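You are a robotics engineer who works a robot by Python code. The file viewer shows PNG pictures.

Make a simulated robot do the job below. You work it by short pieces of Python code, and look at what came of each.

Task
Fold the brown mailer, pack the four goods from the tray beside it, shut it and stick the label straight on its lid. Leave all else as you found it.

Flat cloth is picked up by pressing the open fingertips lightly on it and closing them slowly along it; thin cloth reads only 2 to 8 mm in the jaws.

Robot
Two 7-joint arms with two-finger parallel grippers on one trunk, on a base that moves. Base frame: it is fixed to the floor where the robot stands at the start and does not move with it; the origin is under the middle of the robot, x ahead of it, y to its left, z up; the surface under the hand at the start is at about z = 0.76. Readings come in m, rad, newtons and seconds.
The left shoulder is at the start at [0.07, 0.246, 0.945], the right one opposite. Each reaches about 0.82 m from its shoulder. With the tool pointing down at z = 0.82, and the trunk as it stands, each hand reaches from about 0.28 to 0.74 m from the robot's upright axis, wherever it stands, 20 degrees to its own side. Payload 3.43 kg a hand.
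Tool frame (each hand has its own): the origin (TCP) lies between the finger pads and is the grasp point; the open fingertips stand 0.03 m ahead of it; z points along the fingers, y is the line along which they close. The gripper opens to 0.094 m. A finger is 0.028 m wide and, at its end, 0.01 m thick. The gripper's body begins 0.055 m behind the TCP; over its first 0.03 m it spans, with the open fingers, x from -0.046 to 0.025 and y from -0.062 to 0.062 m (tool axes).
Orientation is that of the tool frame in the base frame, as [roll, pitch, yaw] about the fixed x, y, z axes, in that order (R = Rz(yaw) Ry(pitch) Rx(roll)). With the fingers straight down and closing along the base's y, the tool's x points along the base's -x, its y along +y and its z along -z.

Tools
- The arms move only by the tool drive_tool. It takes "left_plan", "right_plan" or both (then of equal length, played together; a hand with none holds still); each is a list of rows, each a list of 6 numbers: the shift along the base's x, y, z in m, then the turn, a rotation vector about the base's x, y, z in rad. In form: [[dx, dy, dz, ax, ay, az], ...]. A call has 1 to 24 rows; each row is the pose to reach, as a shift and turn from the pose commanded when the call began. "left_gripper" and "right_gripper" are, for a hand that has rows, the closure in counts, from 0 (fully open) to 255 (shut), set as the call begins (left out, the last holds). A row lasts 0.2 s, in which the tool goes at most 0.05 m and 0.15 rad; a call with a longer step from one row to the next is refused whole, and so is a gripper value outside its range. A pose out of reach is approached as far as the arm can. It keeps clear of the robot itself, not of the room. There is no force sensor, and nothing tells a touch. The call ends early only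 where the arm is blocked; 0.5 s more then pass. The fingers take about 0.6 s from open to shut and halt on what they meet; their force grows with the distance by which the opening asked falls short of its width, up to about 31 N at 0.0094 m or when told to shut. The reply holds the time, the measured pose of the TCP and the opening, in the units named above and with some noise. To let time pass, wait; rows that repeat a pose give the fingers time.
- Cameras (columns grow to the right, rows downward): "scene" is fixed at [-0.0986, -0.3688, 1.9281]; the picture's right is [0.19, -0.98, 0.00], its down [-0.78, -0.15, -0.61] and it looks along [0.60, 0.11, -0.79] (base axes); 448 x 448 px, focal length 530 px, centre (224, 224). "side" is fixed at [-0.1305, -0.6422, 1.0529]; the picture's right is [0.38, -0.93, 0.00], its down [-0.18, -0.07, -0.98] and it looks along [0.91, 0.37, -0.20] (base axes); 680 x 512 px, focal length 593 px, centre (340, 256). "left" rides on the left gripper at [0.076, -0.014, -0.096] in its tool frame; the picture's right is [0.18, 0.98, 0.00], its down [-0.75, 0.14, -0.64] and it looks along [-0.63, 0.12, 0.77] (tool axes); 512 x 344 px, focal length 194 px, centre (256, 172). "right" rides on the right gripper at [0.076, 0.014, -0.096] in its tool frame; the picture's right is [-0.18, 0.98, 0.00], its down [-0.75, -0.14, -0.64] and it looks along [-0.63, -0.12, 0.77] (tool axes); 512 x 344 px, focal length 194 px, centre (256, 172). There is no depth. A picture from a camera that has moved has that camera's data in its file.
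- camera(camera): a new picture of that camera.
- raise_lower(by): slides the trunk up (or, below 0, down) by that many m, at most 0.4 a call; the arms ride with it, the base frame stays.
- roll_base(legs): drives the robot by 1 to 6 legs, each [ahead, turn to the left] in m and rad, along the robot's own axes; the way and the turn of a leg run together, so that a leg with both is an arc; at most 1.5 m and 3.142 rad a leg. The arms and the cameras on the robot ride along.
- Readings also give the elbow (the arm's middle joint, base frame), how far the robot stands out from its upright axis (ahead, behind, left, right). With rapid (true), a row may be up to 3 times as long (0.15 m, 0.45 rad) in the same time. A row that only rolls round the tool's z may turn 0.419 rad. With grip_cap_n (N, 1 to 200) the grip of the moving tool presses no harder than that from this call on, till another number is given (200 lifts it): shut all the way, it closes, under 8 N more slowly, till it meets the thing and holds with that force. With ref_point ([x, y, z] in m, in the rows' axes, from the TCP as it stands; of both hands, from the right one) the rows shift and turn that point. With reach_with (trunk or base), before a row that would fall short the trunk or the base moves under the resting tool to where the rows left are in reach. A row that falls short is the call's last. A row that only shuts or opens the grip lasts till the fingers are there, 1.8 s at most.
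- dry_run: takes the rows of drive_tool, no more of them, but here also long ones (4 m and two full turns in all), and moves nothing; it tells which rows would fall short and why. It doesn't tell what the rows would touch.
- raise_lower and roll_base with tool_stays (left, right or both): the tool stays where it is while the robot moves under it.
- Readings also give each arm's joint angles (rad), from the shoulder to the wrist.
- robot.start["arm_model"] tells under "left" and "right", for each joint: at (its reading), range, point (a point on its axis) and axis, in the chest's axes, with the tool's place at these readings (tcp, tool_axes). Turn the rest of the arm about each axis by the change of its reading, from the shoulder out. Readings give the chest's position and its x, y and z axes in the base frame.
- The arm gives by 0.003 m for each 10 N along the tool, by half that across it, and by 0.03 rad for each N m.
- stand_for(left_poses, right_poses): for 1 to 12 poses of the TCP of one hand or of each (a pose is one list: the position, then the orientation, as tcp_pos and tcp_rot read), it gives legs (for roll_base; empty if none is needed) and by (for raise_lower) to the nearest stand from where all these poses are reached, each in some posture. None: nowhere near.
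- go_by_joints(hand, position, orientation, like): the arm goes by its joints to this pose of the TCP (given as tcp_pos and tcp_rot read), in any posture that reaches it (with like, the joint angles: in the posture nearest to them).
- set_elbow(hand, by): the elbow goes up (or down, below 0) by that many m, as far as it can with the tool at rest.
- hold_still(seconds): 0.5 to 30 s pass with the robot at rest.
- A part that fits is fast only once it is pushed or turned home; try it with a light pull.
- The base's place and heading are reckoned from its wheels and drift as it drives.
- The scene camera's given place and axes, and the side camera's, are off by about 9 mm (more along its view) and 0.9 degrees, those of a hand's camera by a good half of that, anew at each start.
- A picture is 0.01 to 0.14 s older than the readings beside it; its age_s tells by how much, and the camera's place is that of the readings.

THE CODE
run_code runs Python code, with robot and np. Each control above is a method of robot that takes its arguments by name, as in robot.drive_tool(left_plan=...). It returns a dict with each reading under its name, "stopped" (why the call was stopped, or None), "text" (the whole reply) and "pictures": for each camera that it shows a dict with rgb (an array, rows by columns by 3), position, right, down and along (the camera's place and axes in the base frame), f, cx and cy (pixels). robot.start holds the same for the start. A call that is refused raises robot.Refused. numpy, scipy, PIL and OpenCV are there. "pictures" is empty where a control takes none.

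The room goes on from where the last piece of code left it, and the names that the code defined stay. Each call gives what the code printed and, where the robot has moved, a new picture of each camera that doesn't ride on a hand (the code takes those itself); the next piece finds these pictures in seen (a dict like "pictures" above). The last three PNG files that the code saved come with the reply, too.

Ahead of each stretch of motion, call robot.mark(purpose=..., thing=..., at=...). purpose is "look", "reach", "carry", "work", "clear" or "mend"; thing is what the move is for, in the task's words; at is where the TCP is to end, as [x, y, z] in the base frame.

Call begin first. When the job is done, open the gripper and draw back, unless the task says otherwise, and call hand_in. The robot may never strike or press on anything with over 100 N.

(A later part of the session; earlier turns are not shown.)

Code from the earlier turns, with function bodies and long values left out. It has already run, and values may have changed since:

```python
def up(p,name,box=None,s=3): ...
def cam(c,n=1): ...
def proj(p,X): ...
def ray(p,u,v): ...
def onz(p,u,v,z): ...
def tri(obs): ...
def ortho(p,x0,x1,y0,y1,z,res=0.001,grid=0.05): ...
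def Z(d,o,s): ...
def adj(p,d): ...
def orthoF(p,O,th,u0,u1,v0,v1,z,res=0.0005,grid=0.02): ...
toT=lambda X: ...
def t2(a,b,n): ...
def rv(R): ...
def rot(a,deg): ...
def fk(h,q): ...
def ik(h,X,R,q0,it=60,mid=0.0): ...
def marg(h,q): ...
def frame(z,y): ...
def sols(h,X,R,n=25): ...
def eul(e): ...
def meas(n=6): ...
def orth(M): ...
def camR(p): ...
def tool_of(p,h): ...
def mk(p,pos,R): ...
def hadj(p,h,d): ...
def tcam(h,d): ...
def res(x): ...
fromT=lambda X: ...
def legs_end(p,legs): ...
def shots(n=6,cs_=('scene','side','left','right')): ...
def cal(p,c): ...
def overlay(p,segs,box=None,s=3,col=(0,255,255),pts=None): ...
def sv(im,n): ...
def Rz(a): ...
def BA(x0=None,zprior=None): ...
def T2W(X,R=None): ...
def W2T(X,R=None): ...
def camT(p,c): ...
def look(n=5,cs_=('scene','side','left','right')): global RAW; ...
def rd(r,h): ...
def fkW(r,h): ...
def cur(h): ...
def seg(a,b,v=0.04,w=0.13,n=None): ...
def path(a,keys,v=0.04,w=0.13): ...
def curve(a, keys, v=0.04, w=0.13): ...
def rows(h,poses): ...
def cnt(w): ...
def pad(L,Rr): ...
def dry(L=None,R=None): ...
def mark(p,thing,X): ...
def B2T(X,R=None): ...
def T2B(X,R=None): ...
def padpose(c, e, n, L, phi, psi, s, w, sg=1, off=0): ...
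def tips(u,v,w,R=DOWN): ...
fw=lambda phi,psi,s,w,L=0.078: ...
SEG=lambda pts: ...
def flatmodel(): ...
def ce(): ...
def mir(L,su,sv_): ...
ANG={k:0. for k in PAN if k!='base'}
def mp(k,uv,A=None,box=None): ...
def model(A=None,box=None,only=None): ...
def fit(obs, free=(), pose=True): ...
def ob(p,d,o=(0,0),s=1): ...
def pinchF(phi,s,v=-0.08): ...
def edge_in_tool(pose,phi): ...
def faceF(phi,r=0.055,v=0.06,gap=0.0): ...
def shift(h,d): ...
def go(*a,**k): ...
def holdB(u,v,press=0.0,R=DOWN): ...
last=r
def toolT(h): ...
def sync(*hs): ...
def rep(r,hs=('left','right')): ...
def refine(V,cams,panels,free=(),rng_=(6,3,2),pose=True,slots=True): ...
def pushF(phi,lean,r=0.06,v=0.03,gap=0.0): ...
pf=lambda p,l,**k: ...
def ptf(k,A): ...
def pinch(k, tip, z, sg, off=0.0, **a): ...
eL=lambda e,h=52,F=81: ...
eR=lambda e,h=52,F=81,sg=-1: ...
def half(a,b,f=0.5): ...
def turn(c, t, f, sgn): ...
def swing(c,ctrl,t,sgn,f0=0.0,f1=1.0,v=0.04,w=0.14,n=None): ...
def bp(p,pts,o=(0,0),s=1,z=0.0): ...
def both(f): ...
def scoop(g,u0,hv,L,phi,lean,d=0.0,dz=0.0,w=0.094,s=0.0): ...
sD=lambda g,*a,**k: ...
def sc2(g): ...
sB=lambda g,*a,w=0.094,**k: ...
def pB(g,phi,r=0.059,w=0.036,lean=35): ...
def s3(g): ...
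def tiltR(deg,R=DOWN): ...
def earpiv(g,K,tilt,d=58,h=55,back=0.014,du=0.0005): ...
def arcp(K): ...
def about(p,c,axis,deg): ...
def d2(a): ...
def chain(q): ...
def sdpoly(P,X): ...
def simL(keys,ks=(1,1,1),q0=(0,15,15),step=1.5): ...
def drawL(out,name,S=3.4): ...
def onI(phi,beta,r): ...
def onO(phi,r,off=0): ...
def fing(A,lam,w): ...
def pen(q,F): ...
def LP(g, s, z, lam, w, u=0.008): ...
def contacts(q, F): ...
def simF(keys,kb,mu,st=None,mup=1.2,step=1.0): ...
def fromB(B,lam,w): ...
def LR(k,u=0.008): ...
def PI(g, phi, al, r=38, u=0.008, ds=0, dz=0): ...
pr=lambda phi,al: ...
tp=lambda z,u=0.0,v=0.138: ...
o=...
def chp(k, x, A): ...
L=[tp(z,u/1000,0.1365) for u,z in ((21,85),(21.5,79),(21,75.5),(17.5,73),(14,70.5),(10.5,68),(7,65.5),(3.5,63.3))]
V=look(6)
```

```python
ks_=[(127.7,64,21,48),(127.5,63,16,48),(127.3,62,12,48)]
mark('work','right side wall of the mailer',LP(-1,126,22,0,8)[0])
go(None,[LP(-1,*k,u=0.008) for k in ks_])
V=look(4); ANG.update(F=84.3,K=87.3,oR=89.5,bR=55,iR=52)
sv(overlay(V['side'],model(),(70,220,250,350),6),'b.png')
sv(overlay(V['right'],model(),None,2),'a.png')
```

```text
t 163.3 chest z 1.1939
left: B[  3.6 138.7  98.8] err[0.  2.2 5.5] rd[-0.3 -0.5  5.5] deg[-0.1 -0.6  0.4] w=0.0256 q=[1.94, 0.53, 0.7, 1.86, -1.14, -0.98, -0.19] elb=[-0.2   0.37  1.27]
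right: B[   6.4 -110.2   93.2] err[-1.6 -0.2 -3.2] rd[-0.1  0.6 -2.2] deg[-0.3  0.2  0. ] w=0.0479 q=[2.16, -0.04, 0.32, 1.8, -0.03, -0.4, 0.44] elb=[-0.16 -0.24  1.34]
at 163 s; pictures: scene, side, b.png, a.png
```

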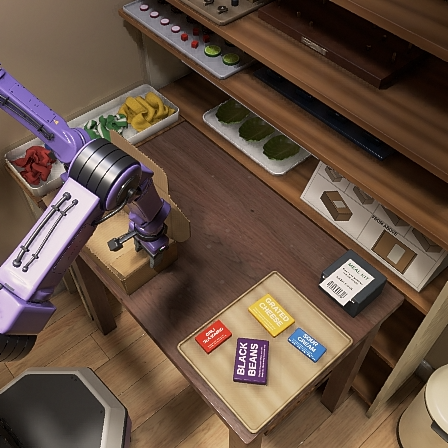

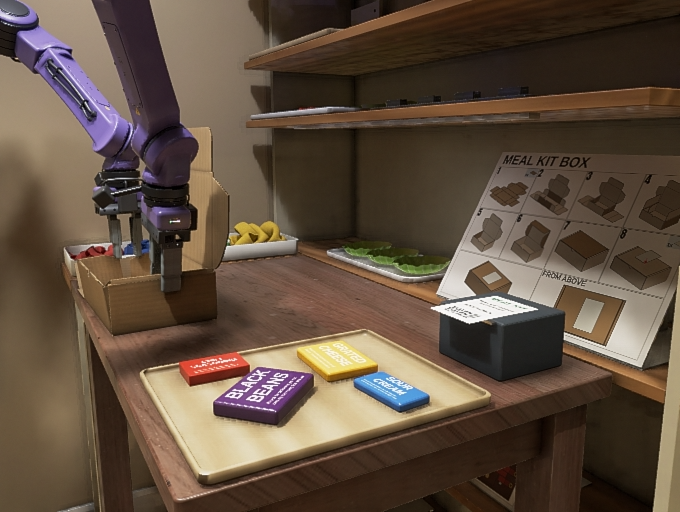

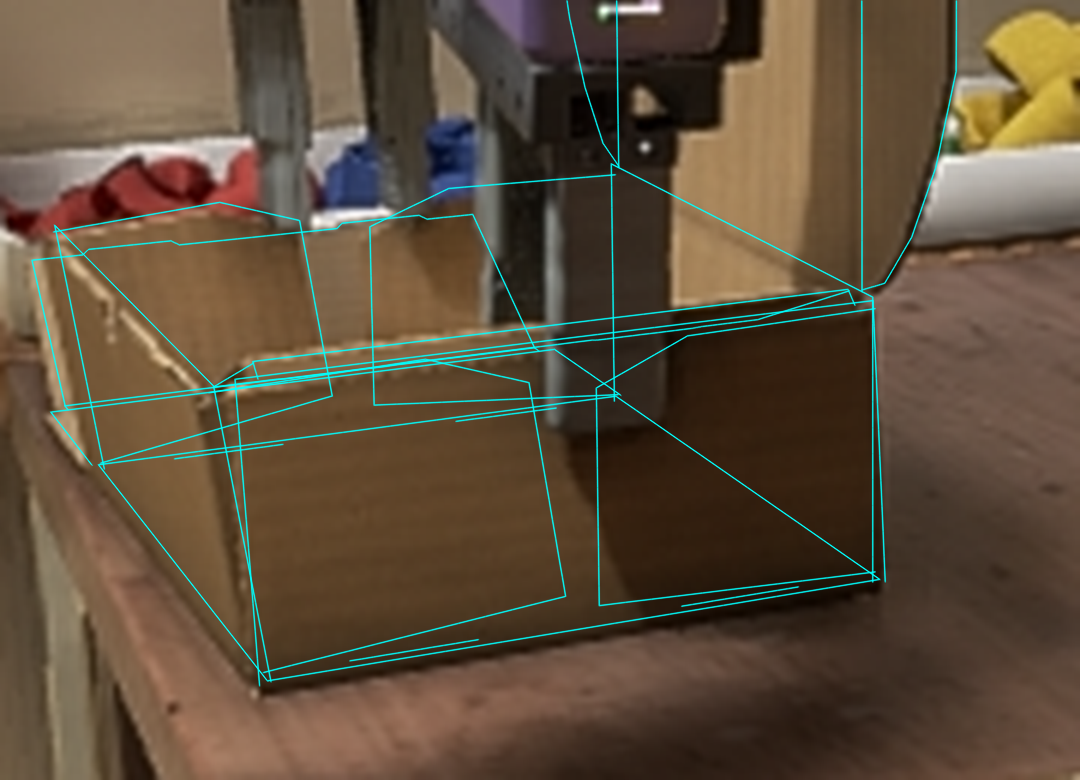

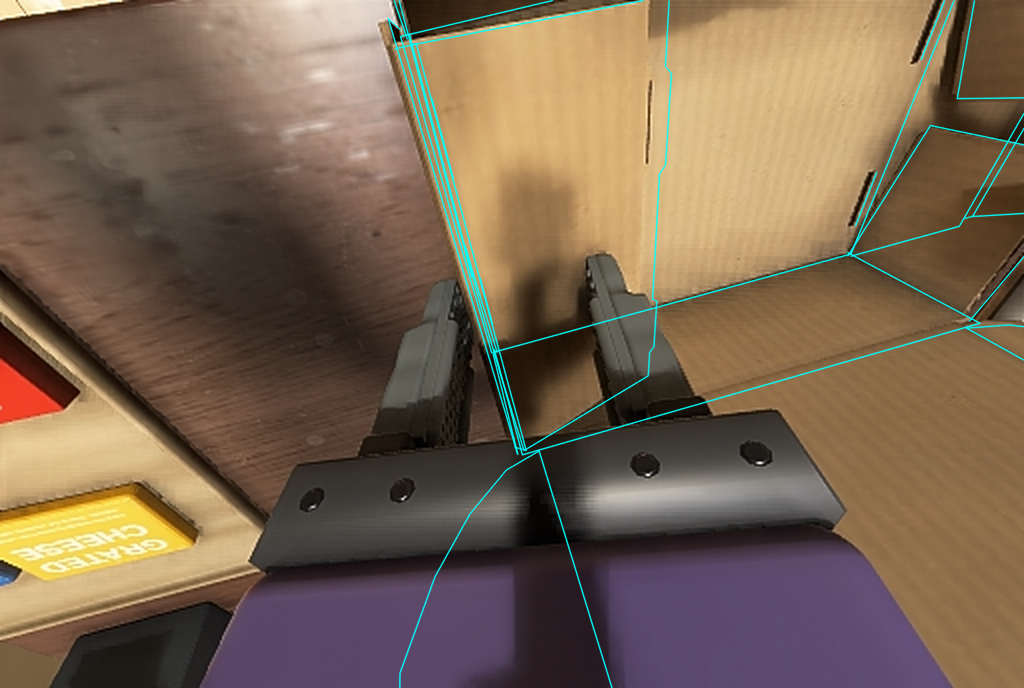

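```python
ks_=[(127.3,59,8,48),(127.3,53,6,48),(127.3,46,5,48),(128.5,40,5,48),(132,35,5,48)]
go(None,[LP(-1,*k,u=0.008) for k in ks_])
V=look(5); ANG.update(oR=86,bR=72,iR=70)
sv(overlay(V['side'],model(),(70,220,250,350),6),'b.png')
sv(overlay(V['right'],model(),None,2),'a.png')
up(V['scene'],'c.png',(80,190,210,320),7)
```

```text
t 164.7 chest z 1.1939
left: B[  3.6 138.7  98.7] err[-0.   2.2  5.4] rd[-0.3 -0.5  5.4] deg[-0.1 -0.7  0.4] w=0.0255 q=[1.94, 0.53, 0.7, 1.86, -1.15, -0.98, -0.19] elb=[-0.2   0.37  1.27]
right: B[   5.9 -109.2   65.3] err[-2.2  1.4 -1.7] rd[-1.7  0.6 -1.9] deg[-0.1 -0.1  0.1] w=0.0474 q=[2.11, -0.2, 0.26, 1.73, -0.01, -0.4, 0.52] elb=[-0.16 -0.19  1.32]
at 165 s; pictures: scene, side, b.png, a.png, c.png
```

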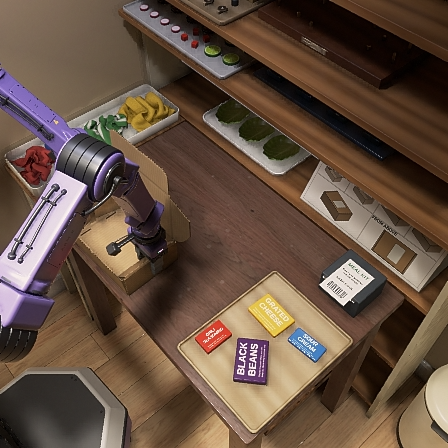

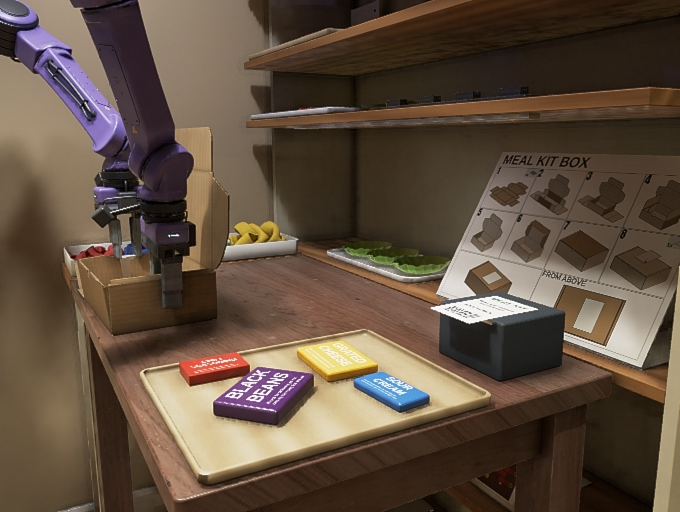

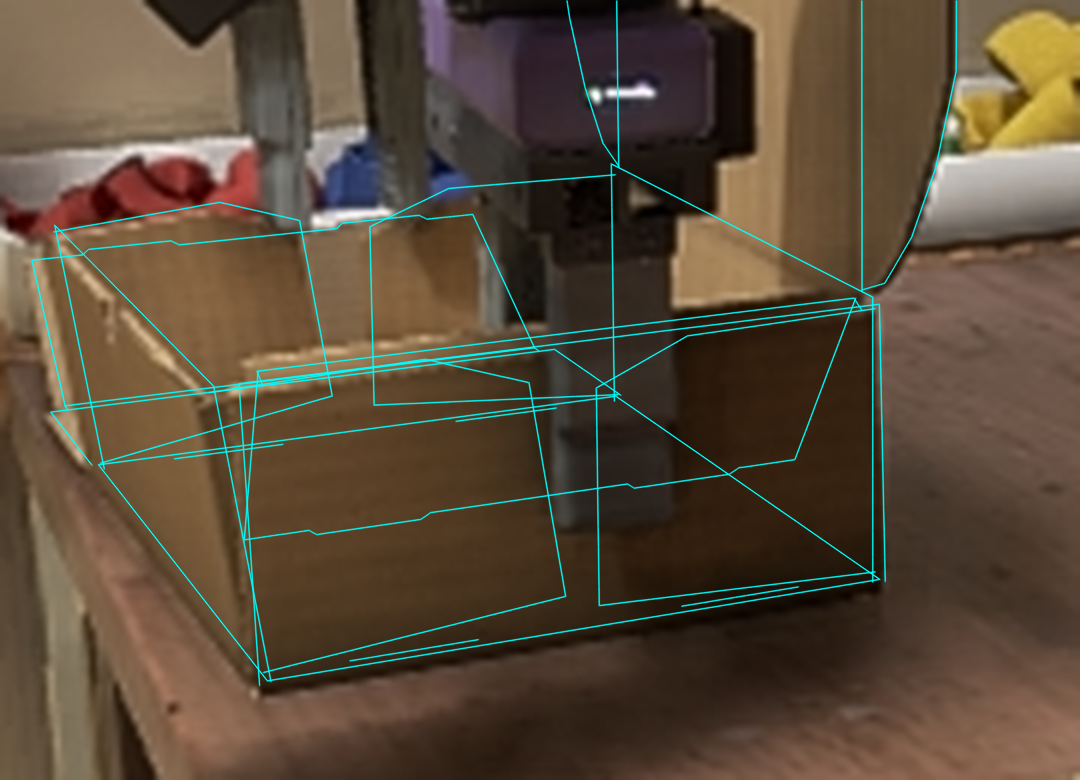

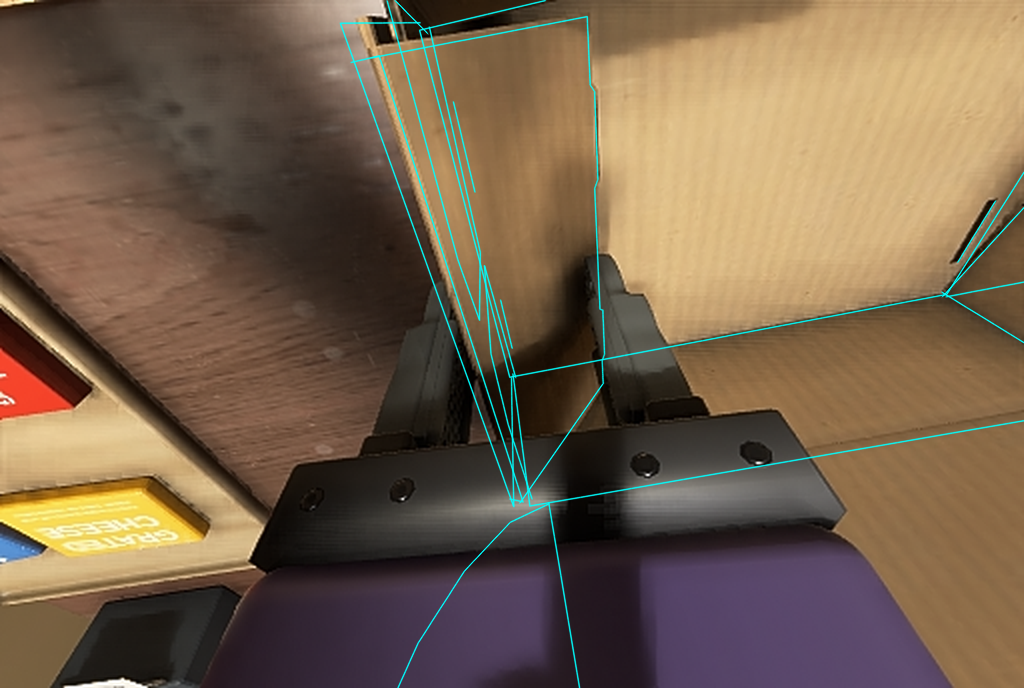

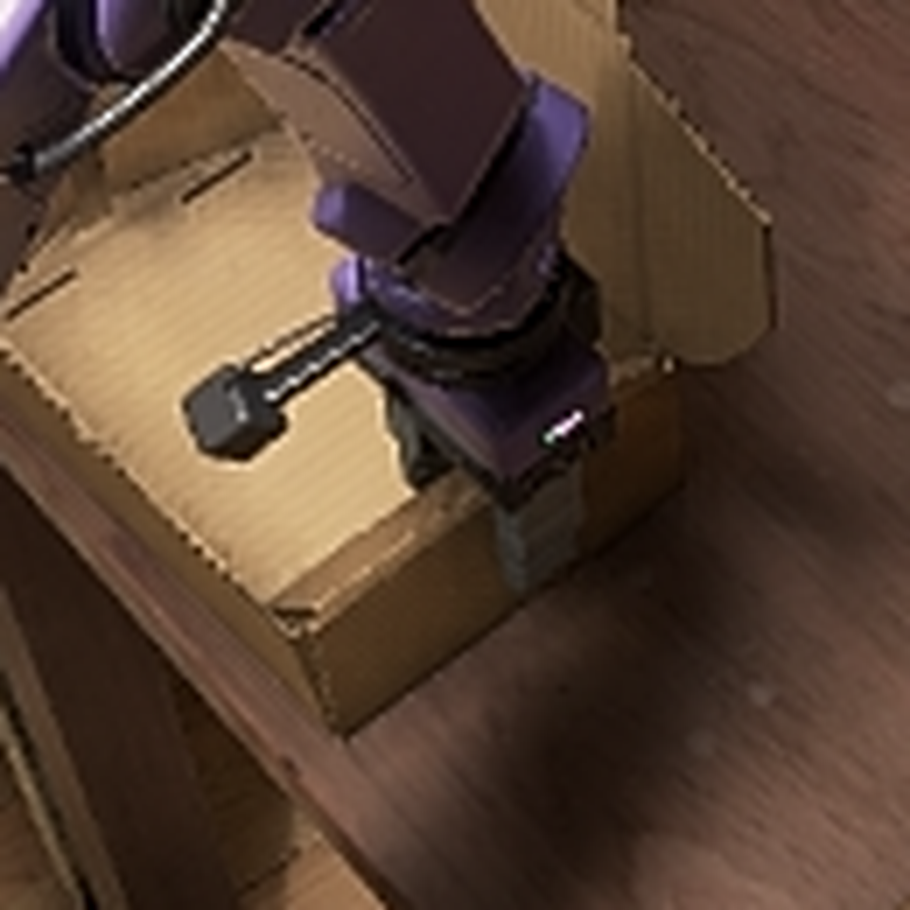

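```python
p1=LP(-1,130.5,30,3,28,u=0.008); p2=LP(-1,123,29,0,0,u=0.008)
go(None,[p1,p1],rw=0.028,grip_cap_n=10,quiet=True); print(last['right_width'])
go(None,[p2,p2,p2,p2],rw=0.0,grip_cap_n=200)
V=look(6); ANG.update(oR=90,bR=90,iR=90,eKR=90,eFR=90)
sv(overlay(V['side'],model(),(70,220,250,350),6),'b.png')
up(V['right'],'a.png',(140,0,400,240),4)
up(V['left'],'c.png',(140,100,360,260),5)
```

```text
0.0284
t 167.9 chest z 1.1939
left: B[  1.1 137.7  98.5] err[-2.4  1.1  5.2] rd[-0.6 -0.6  5.8] deg[-0.1 -0.6  0.4] w=0.0261 q=[1.94, 0.54, 0.7, 1.86, -1.15, -0.98, -0.19] elb=[-0.2   0.36  1.27]
right: B[   7.8 -124.    57.2] err[-0.2 -1.  -1.8] rd[-0.3 -0.9 -3.2] deg[-0.2  0.1  0.1] w=0.0133 q=[2.1, -0.28, 0.21, 1.7, -0.0, -0.44, 0.57] elb=[-0.17 -0.17  1.31]
at 169 s; pictures: scene, side, b.png, a.png, c.png
```

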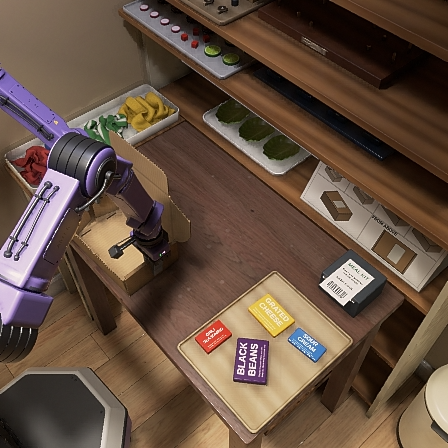

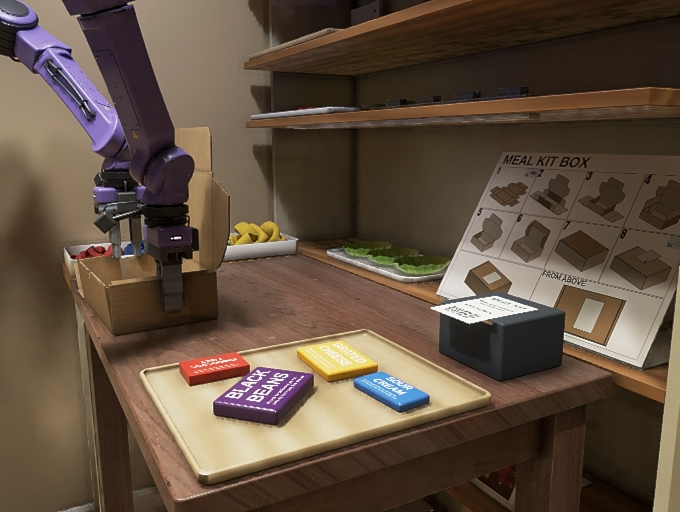

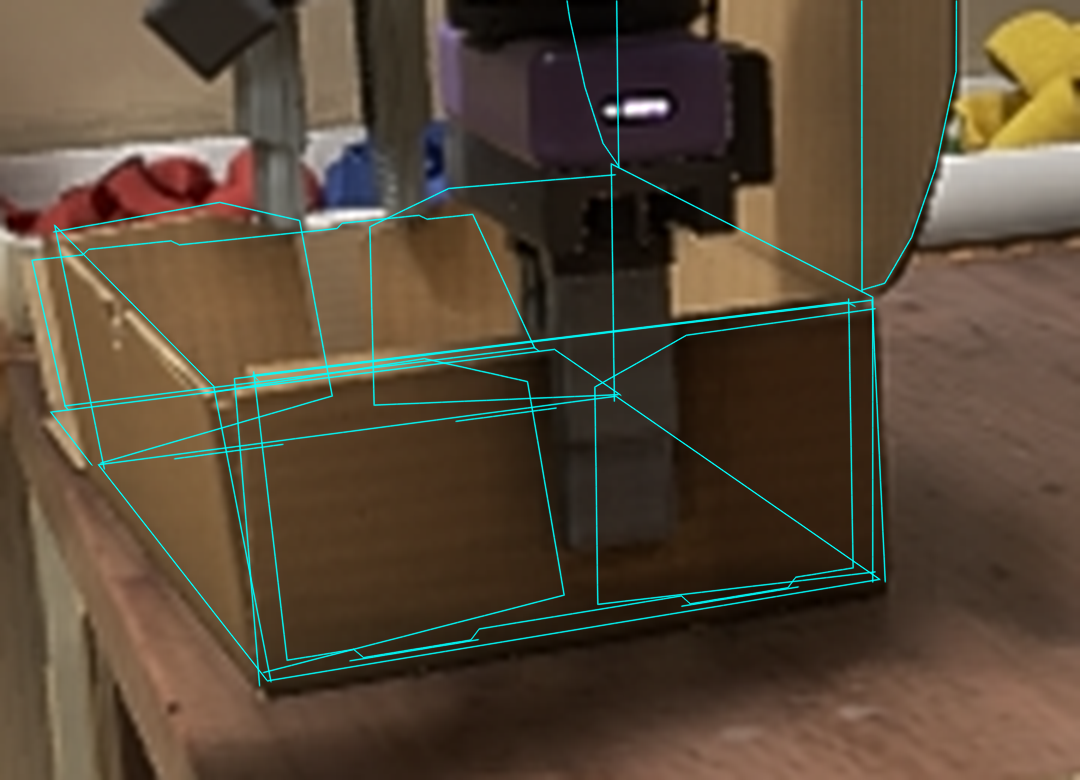

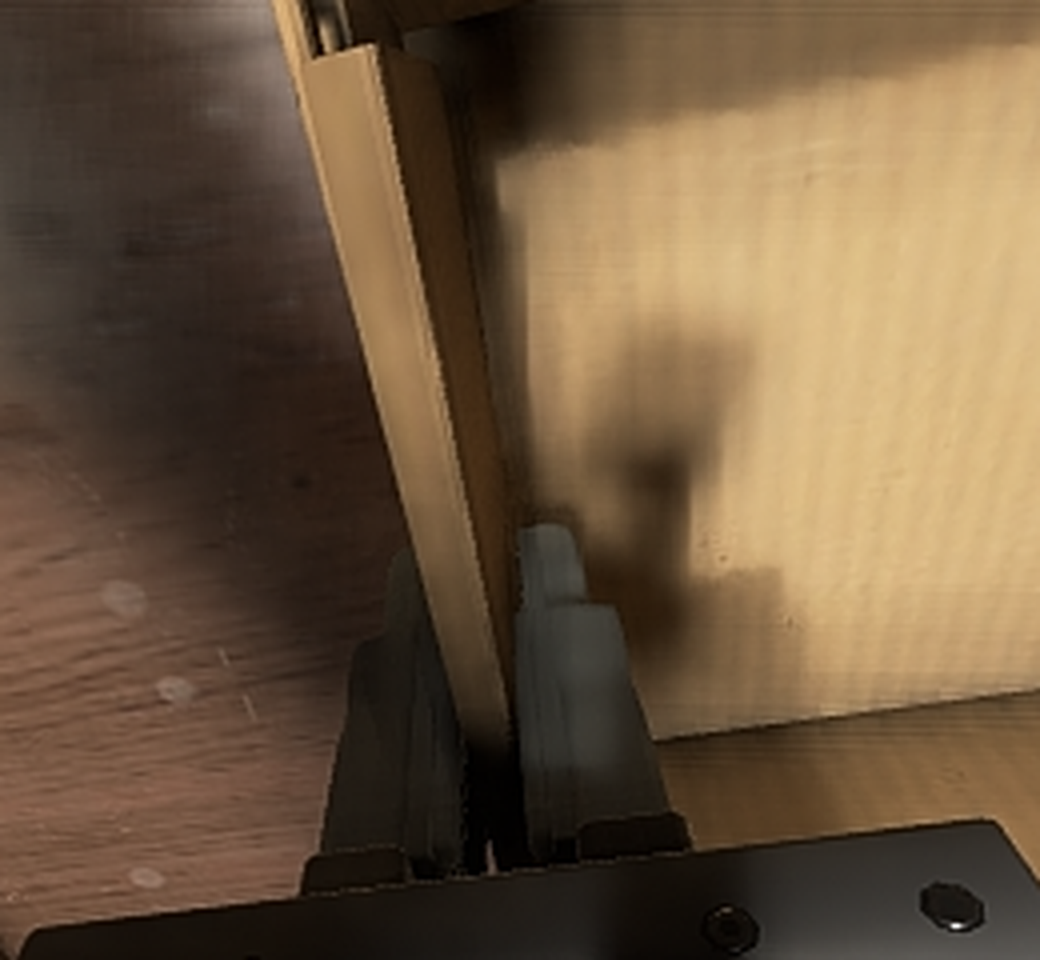

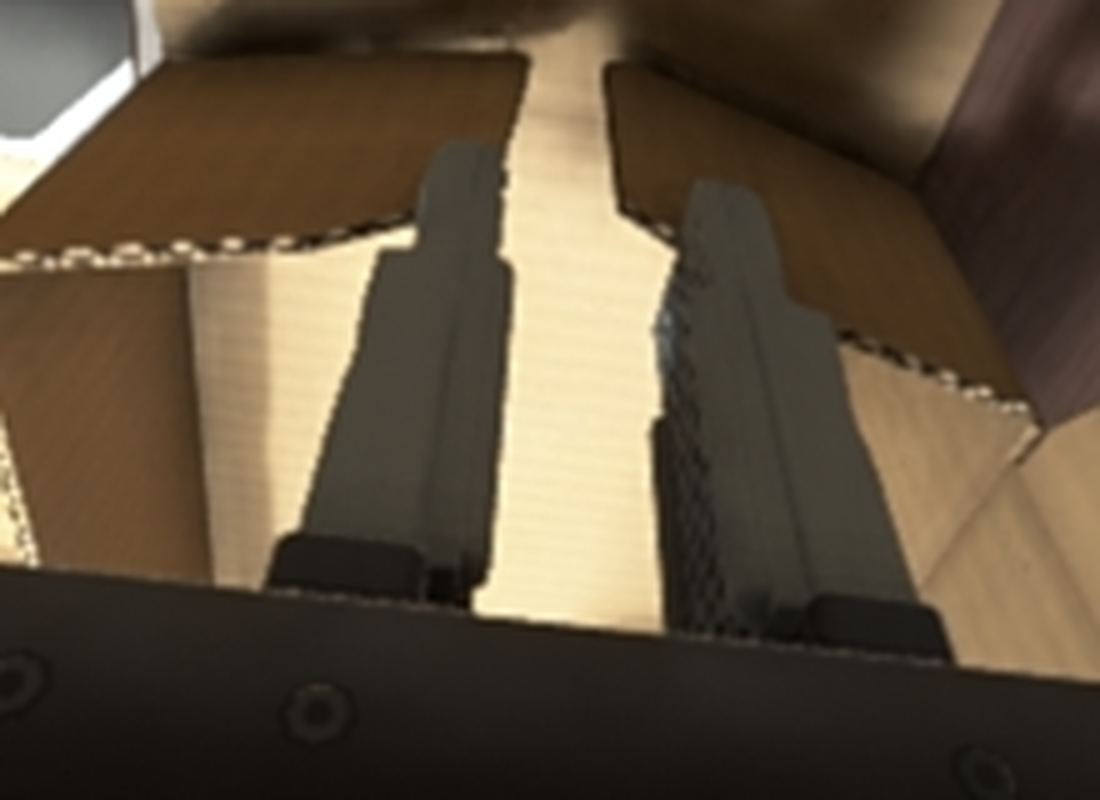

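```python
V=look(16,('right','scene'))
def gam(p,g=0.5):
    q=dict(p); q['rgb']=(255*(p['rgb']/255.)**g).astype(np.uint8); return q
up(gam(V['right'],0.45),'a.png',(200,0,300,150),7)
sv(overlay(gam(V['right'],0.5),model(only=['base','oR','bR','iR']),(200,0,512,200),3.5),'b.png')
```

```text
at 169 s; pictures: a.png, b.png
```

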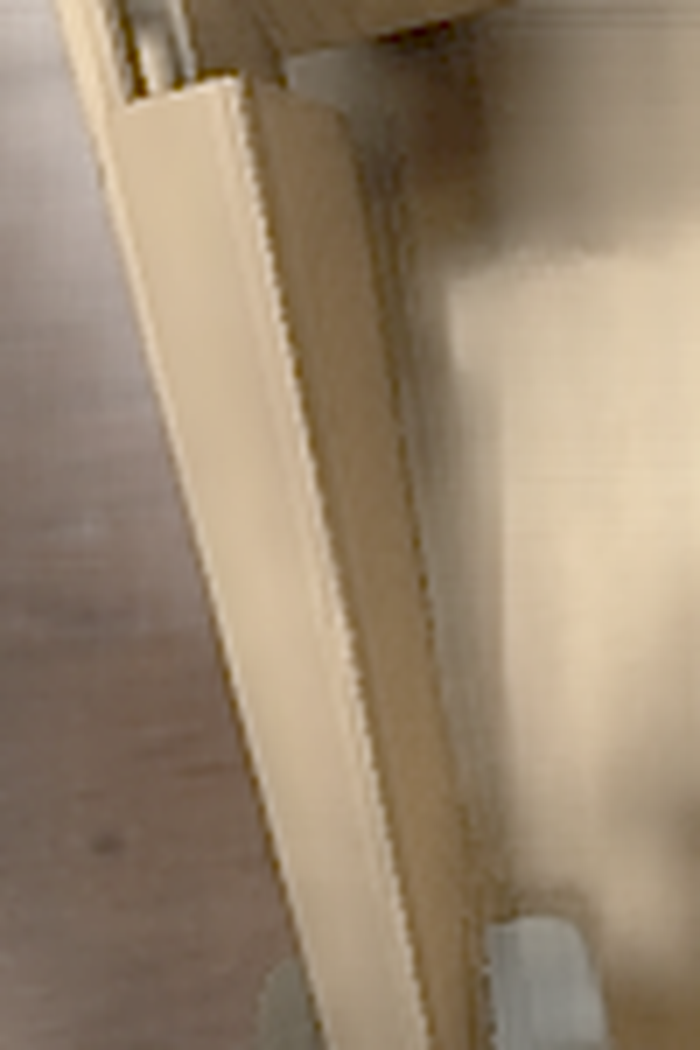

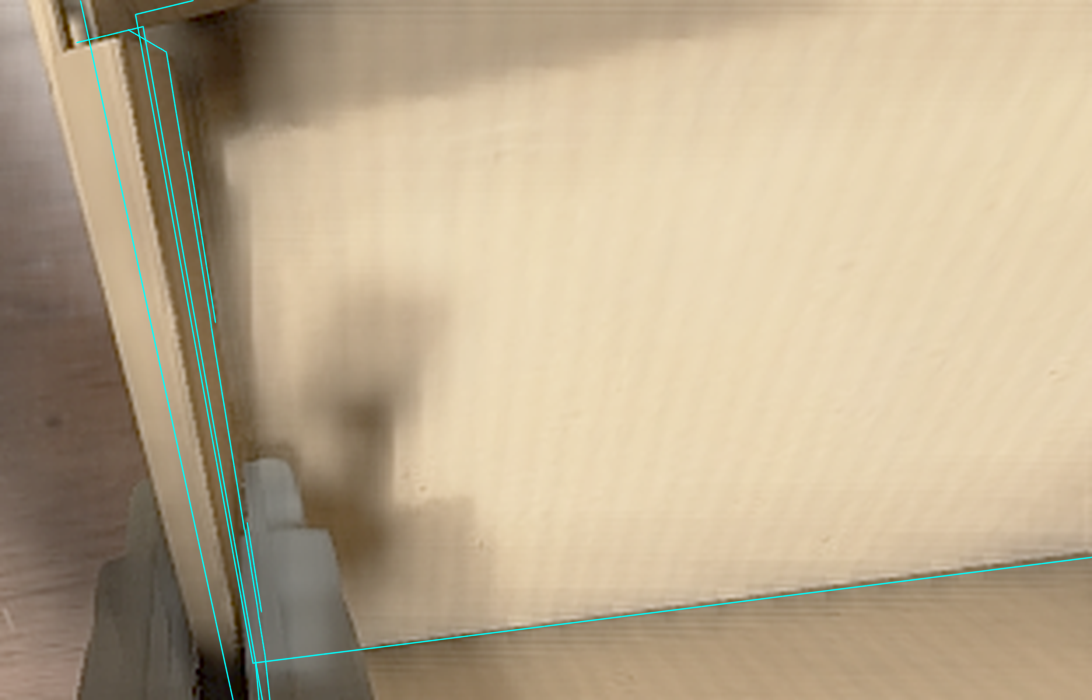

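```python
p3=LP(-1,123.5,23,0,0,u=0.008); p4=LP(-1,122,26,0,0,u=0.008)
go(None,[p3,p3],quiet=False)
go(None,[p4,p4],rw=0.028)
V=look(10,('right','scene','side'))
up(gam(V['right'],0.5),'a.png',(180,0,340,200),5)
sv(overlay(V['side'],model(),(70,220,250,350),6),'b.png')
```

```text
t 169.4 chest z 1.1945
left: B[  1.9 138.   99.2] err[-1.7  1.4  5.9] rd[-0.4 -0.2  6. ] deg[-0.1 -0.8  0.3] w=0.0261 q=[1.94, 0.54, 0.69, 1.86, -1.15, -0.98, -0.19] elb=[-0.2   0.36  1.27]
right: B[   7.8 -124.1   57.1] err[-0.2 -0.6  4.1] rd[-0.2 -0.8  2.6] deg[-0.2  0.1  0.1] w=0.0127 q=[2.09, -0.28, 0.2, 1.7, -0.0, -0.44, 0.57] elb=[-0.17 -0.17  1.31]
t 170.5 chest z 1.1955
left: B[  1.9 139.4  98.1] err[-1.7  2.8  4.8] rd[-0.1  0.1  5.5] deg[-0.1 -0.6  0.4] w=0.0258 q=[1.94, 0.54, 0.7, 1.86, -1.15, -0.98, -0.19] elb=[-0.2   0.36  1.27]
right: B[   7.2 -121.5   52.4] err[-0.8  0.4 -3.6] rd[-1.5  0.4 -2.7] deg[-0.   0.1  0. ] w=0.0277 q=[2.09, -0.29, 0.2, 1.7, -0.0, -0.43, 0.57] elb=[-0.17 -0.17  1.31]
at 171 s; pictures: scene, side, a.png, b.png
```

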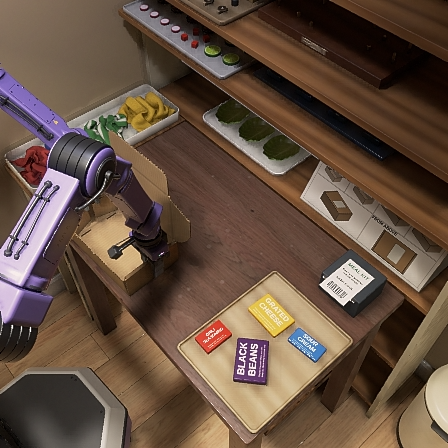

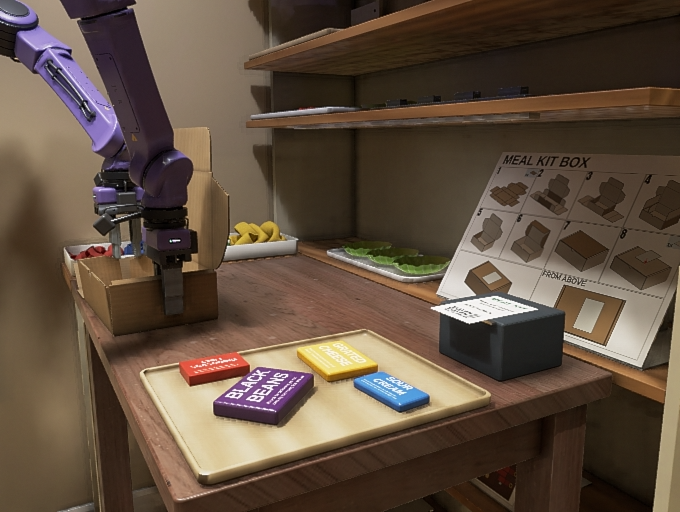

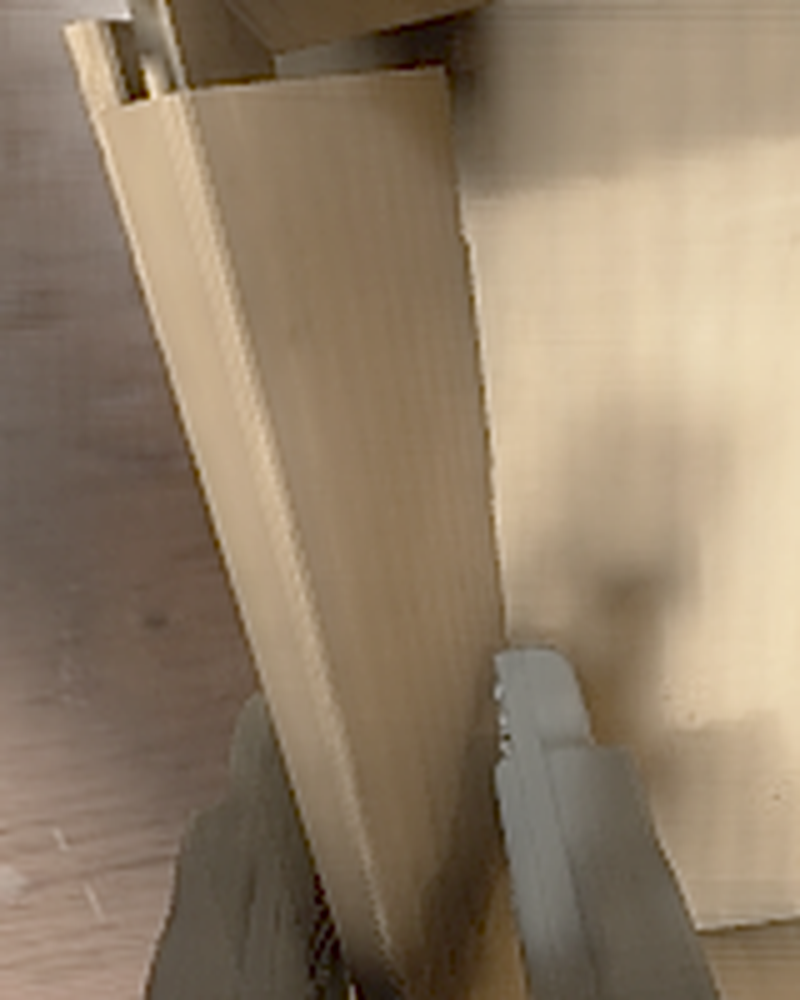

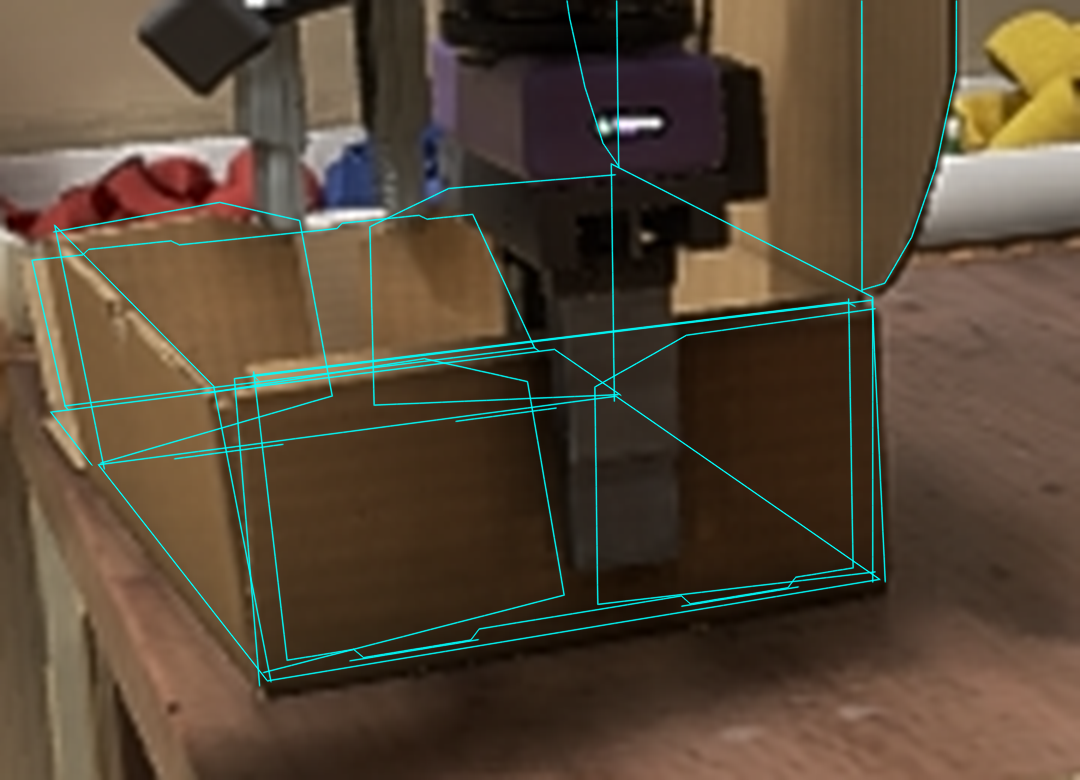

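```python
p5=LP(-1,126,19,-3,0,u=0.008); p6=LP(-1,128,16,-5,0,u=0.008); p7=LP(-1,128,11,-5,0,u=0.008)
go(None,[p5,p6],quiet=True)
go(None,[p6,p6,p6,p7,p7],rw=0.0)
V=look(10,('right','scene','side'))
up(gam(V['right'],0.45),'a.png',(200,0,300,150),7)
sv(overlay(V['side'],model(),(70,220,250,350),6),'b.png')
```

```text
t 172.7 chest z 1.1965
left: B[  1.1 137.5  98.2] err[-2.5  0.9  4.9] rd[-0.4 -0.5  5.6] deg[ 0.1 -0.7  0.2] w=0.0256 q=[1.92, 0.55, 0.71, 1.86, -1.16, -1.0, -0.19] elb=[-0.2   0.37  1.26]
right: B[   7.2 -123.8   42.2] err[-0.9  1.6  1.4] rd[-1.3  0.5  1.1] deg[1.8 0.1 0.1] w=0.0144 q=[2.04, -0.31, 0.19, 1.66, -0.11, -0.46, 0.7] elb=[-0.16 -0.16  1.29]
at 173 s; pictures: scene, side, a.png, b.png
```

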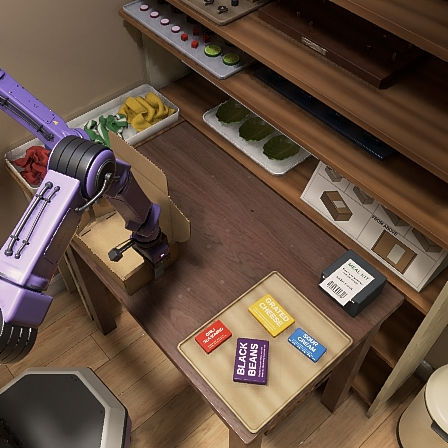

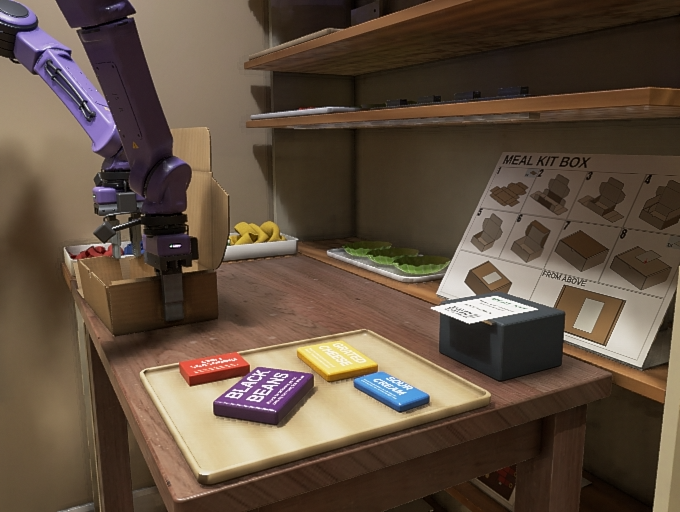

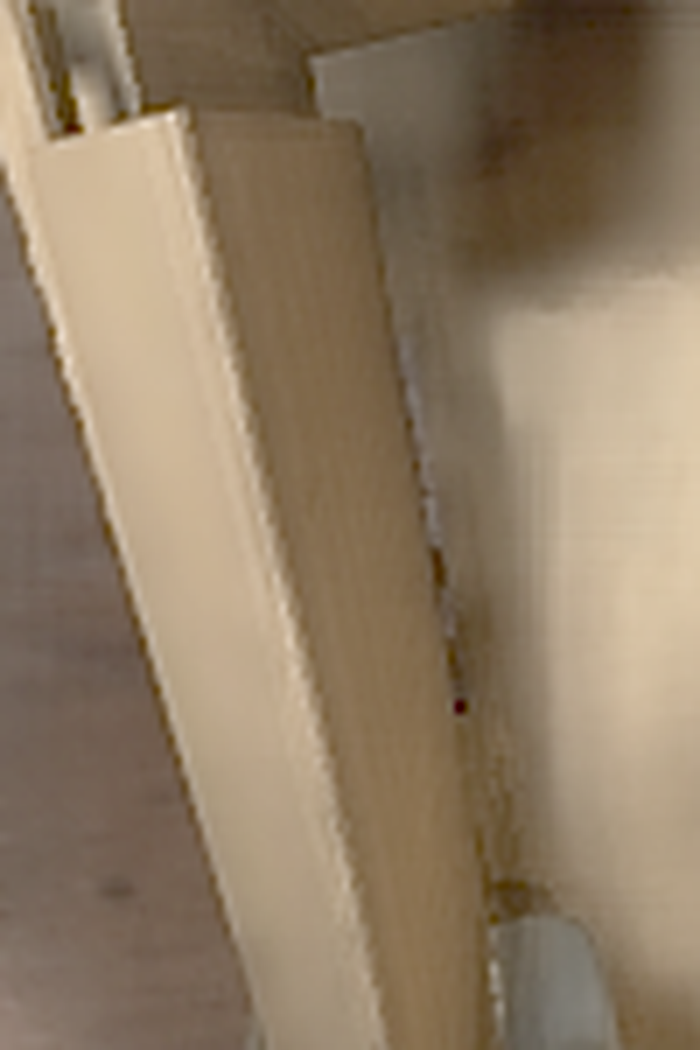

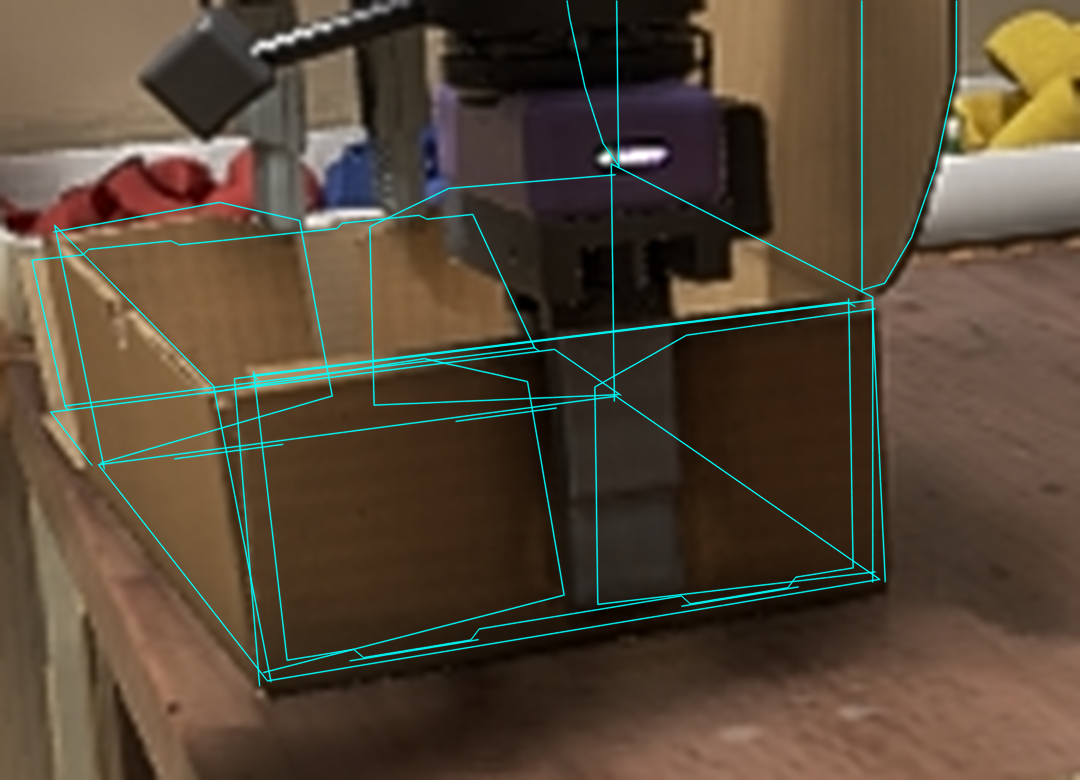

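```python
p8=LP(-1,125.5,16,-2,0,u=0.008); p9=LP(-1,123.5,18,0,0,u=0.008)
go(None,[p8,p9],rw=0.032)
V=look(10,('right','scene','side'))
up(gam(V['right'],0.5),'a.png',(180,0,340,200),5)
sv(overlay(V['side'],model(),(70,220,250,350),6),'b.png')
```

```text
t 173.5 chest z 1.1955
left: B[  1.9 140.1  98.4] err[-1.8  3.5  5.1] rd[-1.1  0.5  4.1] deg[-0.  -0.5  0.4] w=0.0257 q=[1.92, 0.55, 0.71, 1.86, -1.16, -1.0, -0.19] elb=[-0.21  0.37  1.26]
right: B[   5.6 -123.6   45.5] err[-2.4 -0.2 -2.5] rd[-3.2 -0.7 -1.6] deg[-0.1  0.1  0.2] w=0.0324 q=[2.05, -0.25, 0.22, 1.68, -0.12, -0.42, 0.65] elb=[-0.16 -0.18  1.3 ]
at 174 s; pictures: scene, side, a.png, b.png
```

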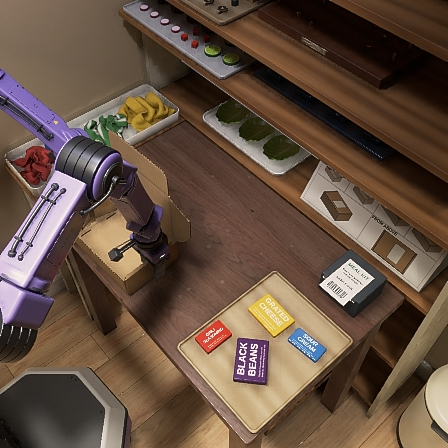

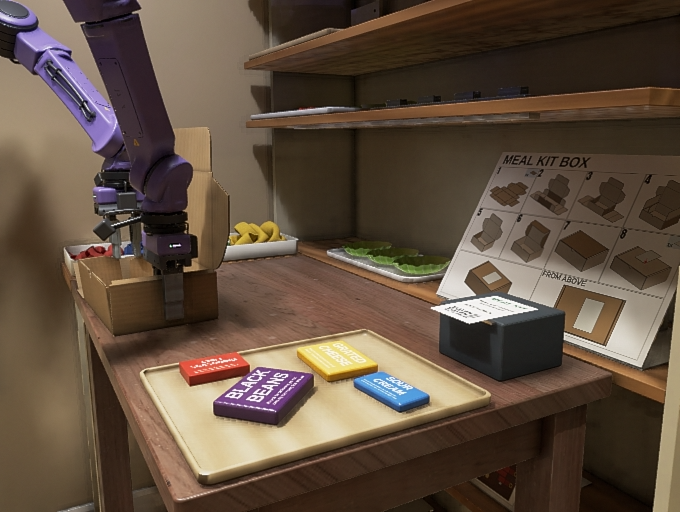

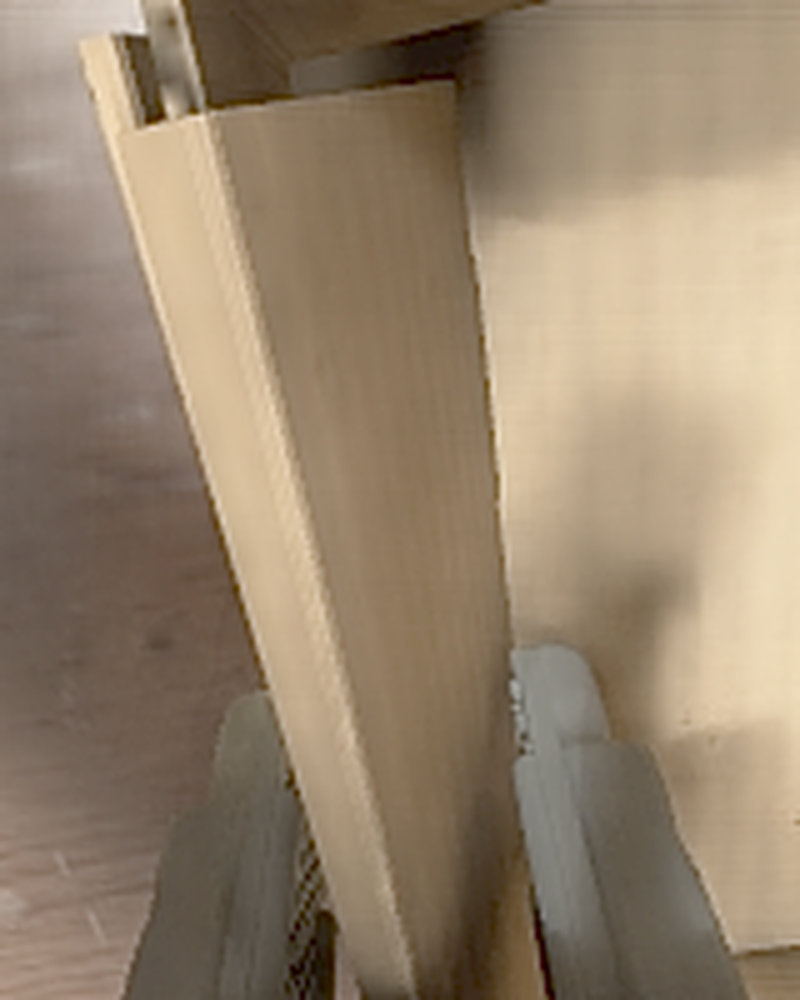

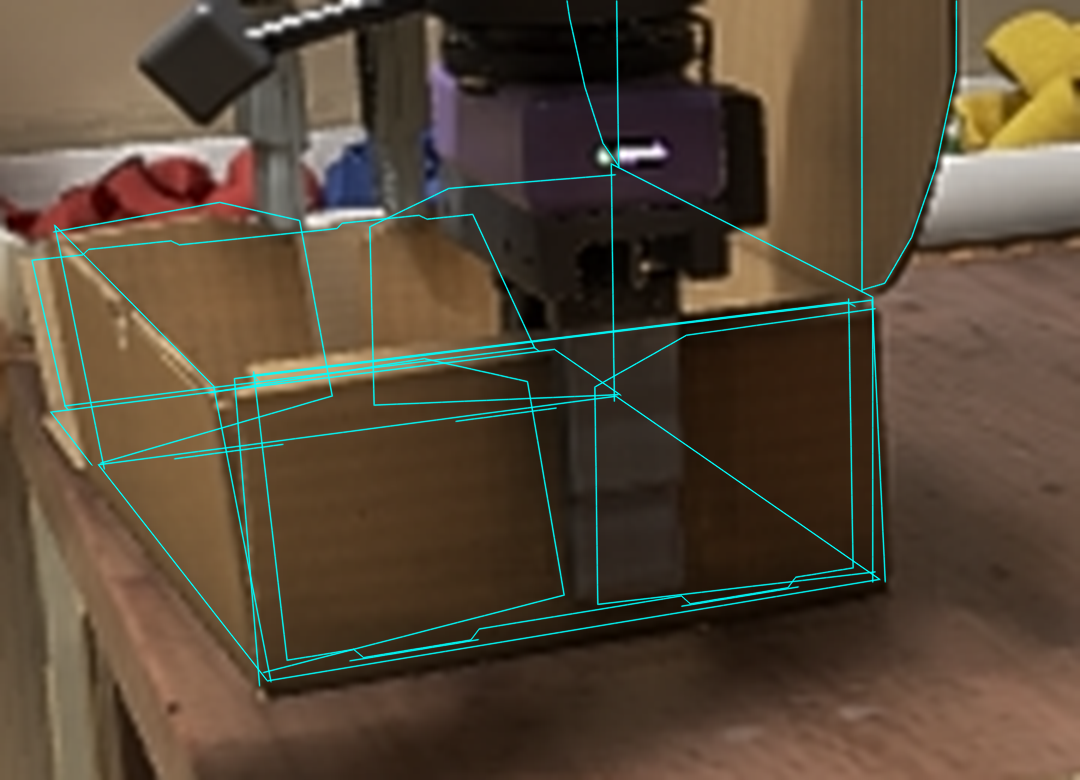

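```python
V=look(16)
up(V['left'],'a.png',(130,0,400,240),4)
up(gam(V['side'],0.7),'b.png',(95,265,165,305),15)
up(gam(V['side'],0.7),'c.png',(170,250,230,290),15)
```

```text
at 174 s; pictures: a.png, b.png, c.png
```

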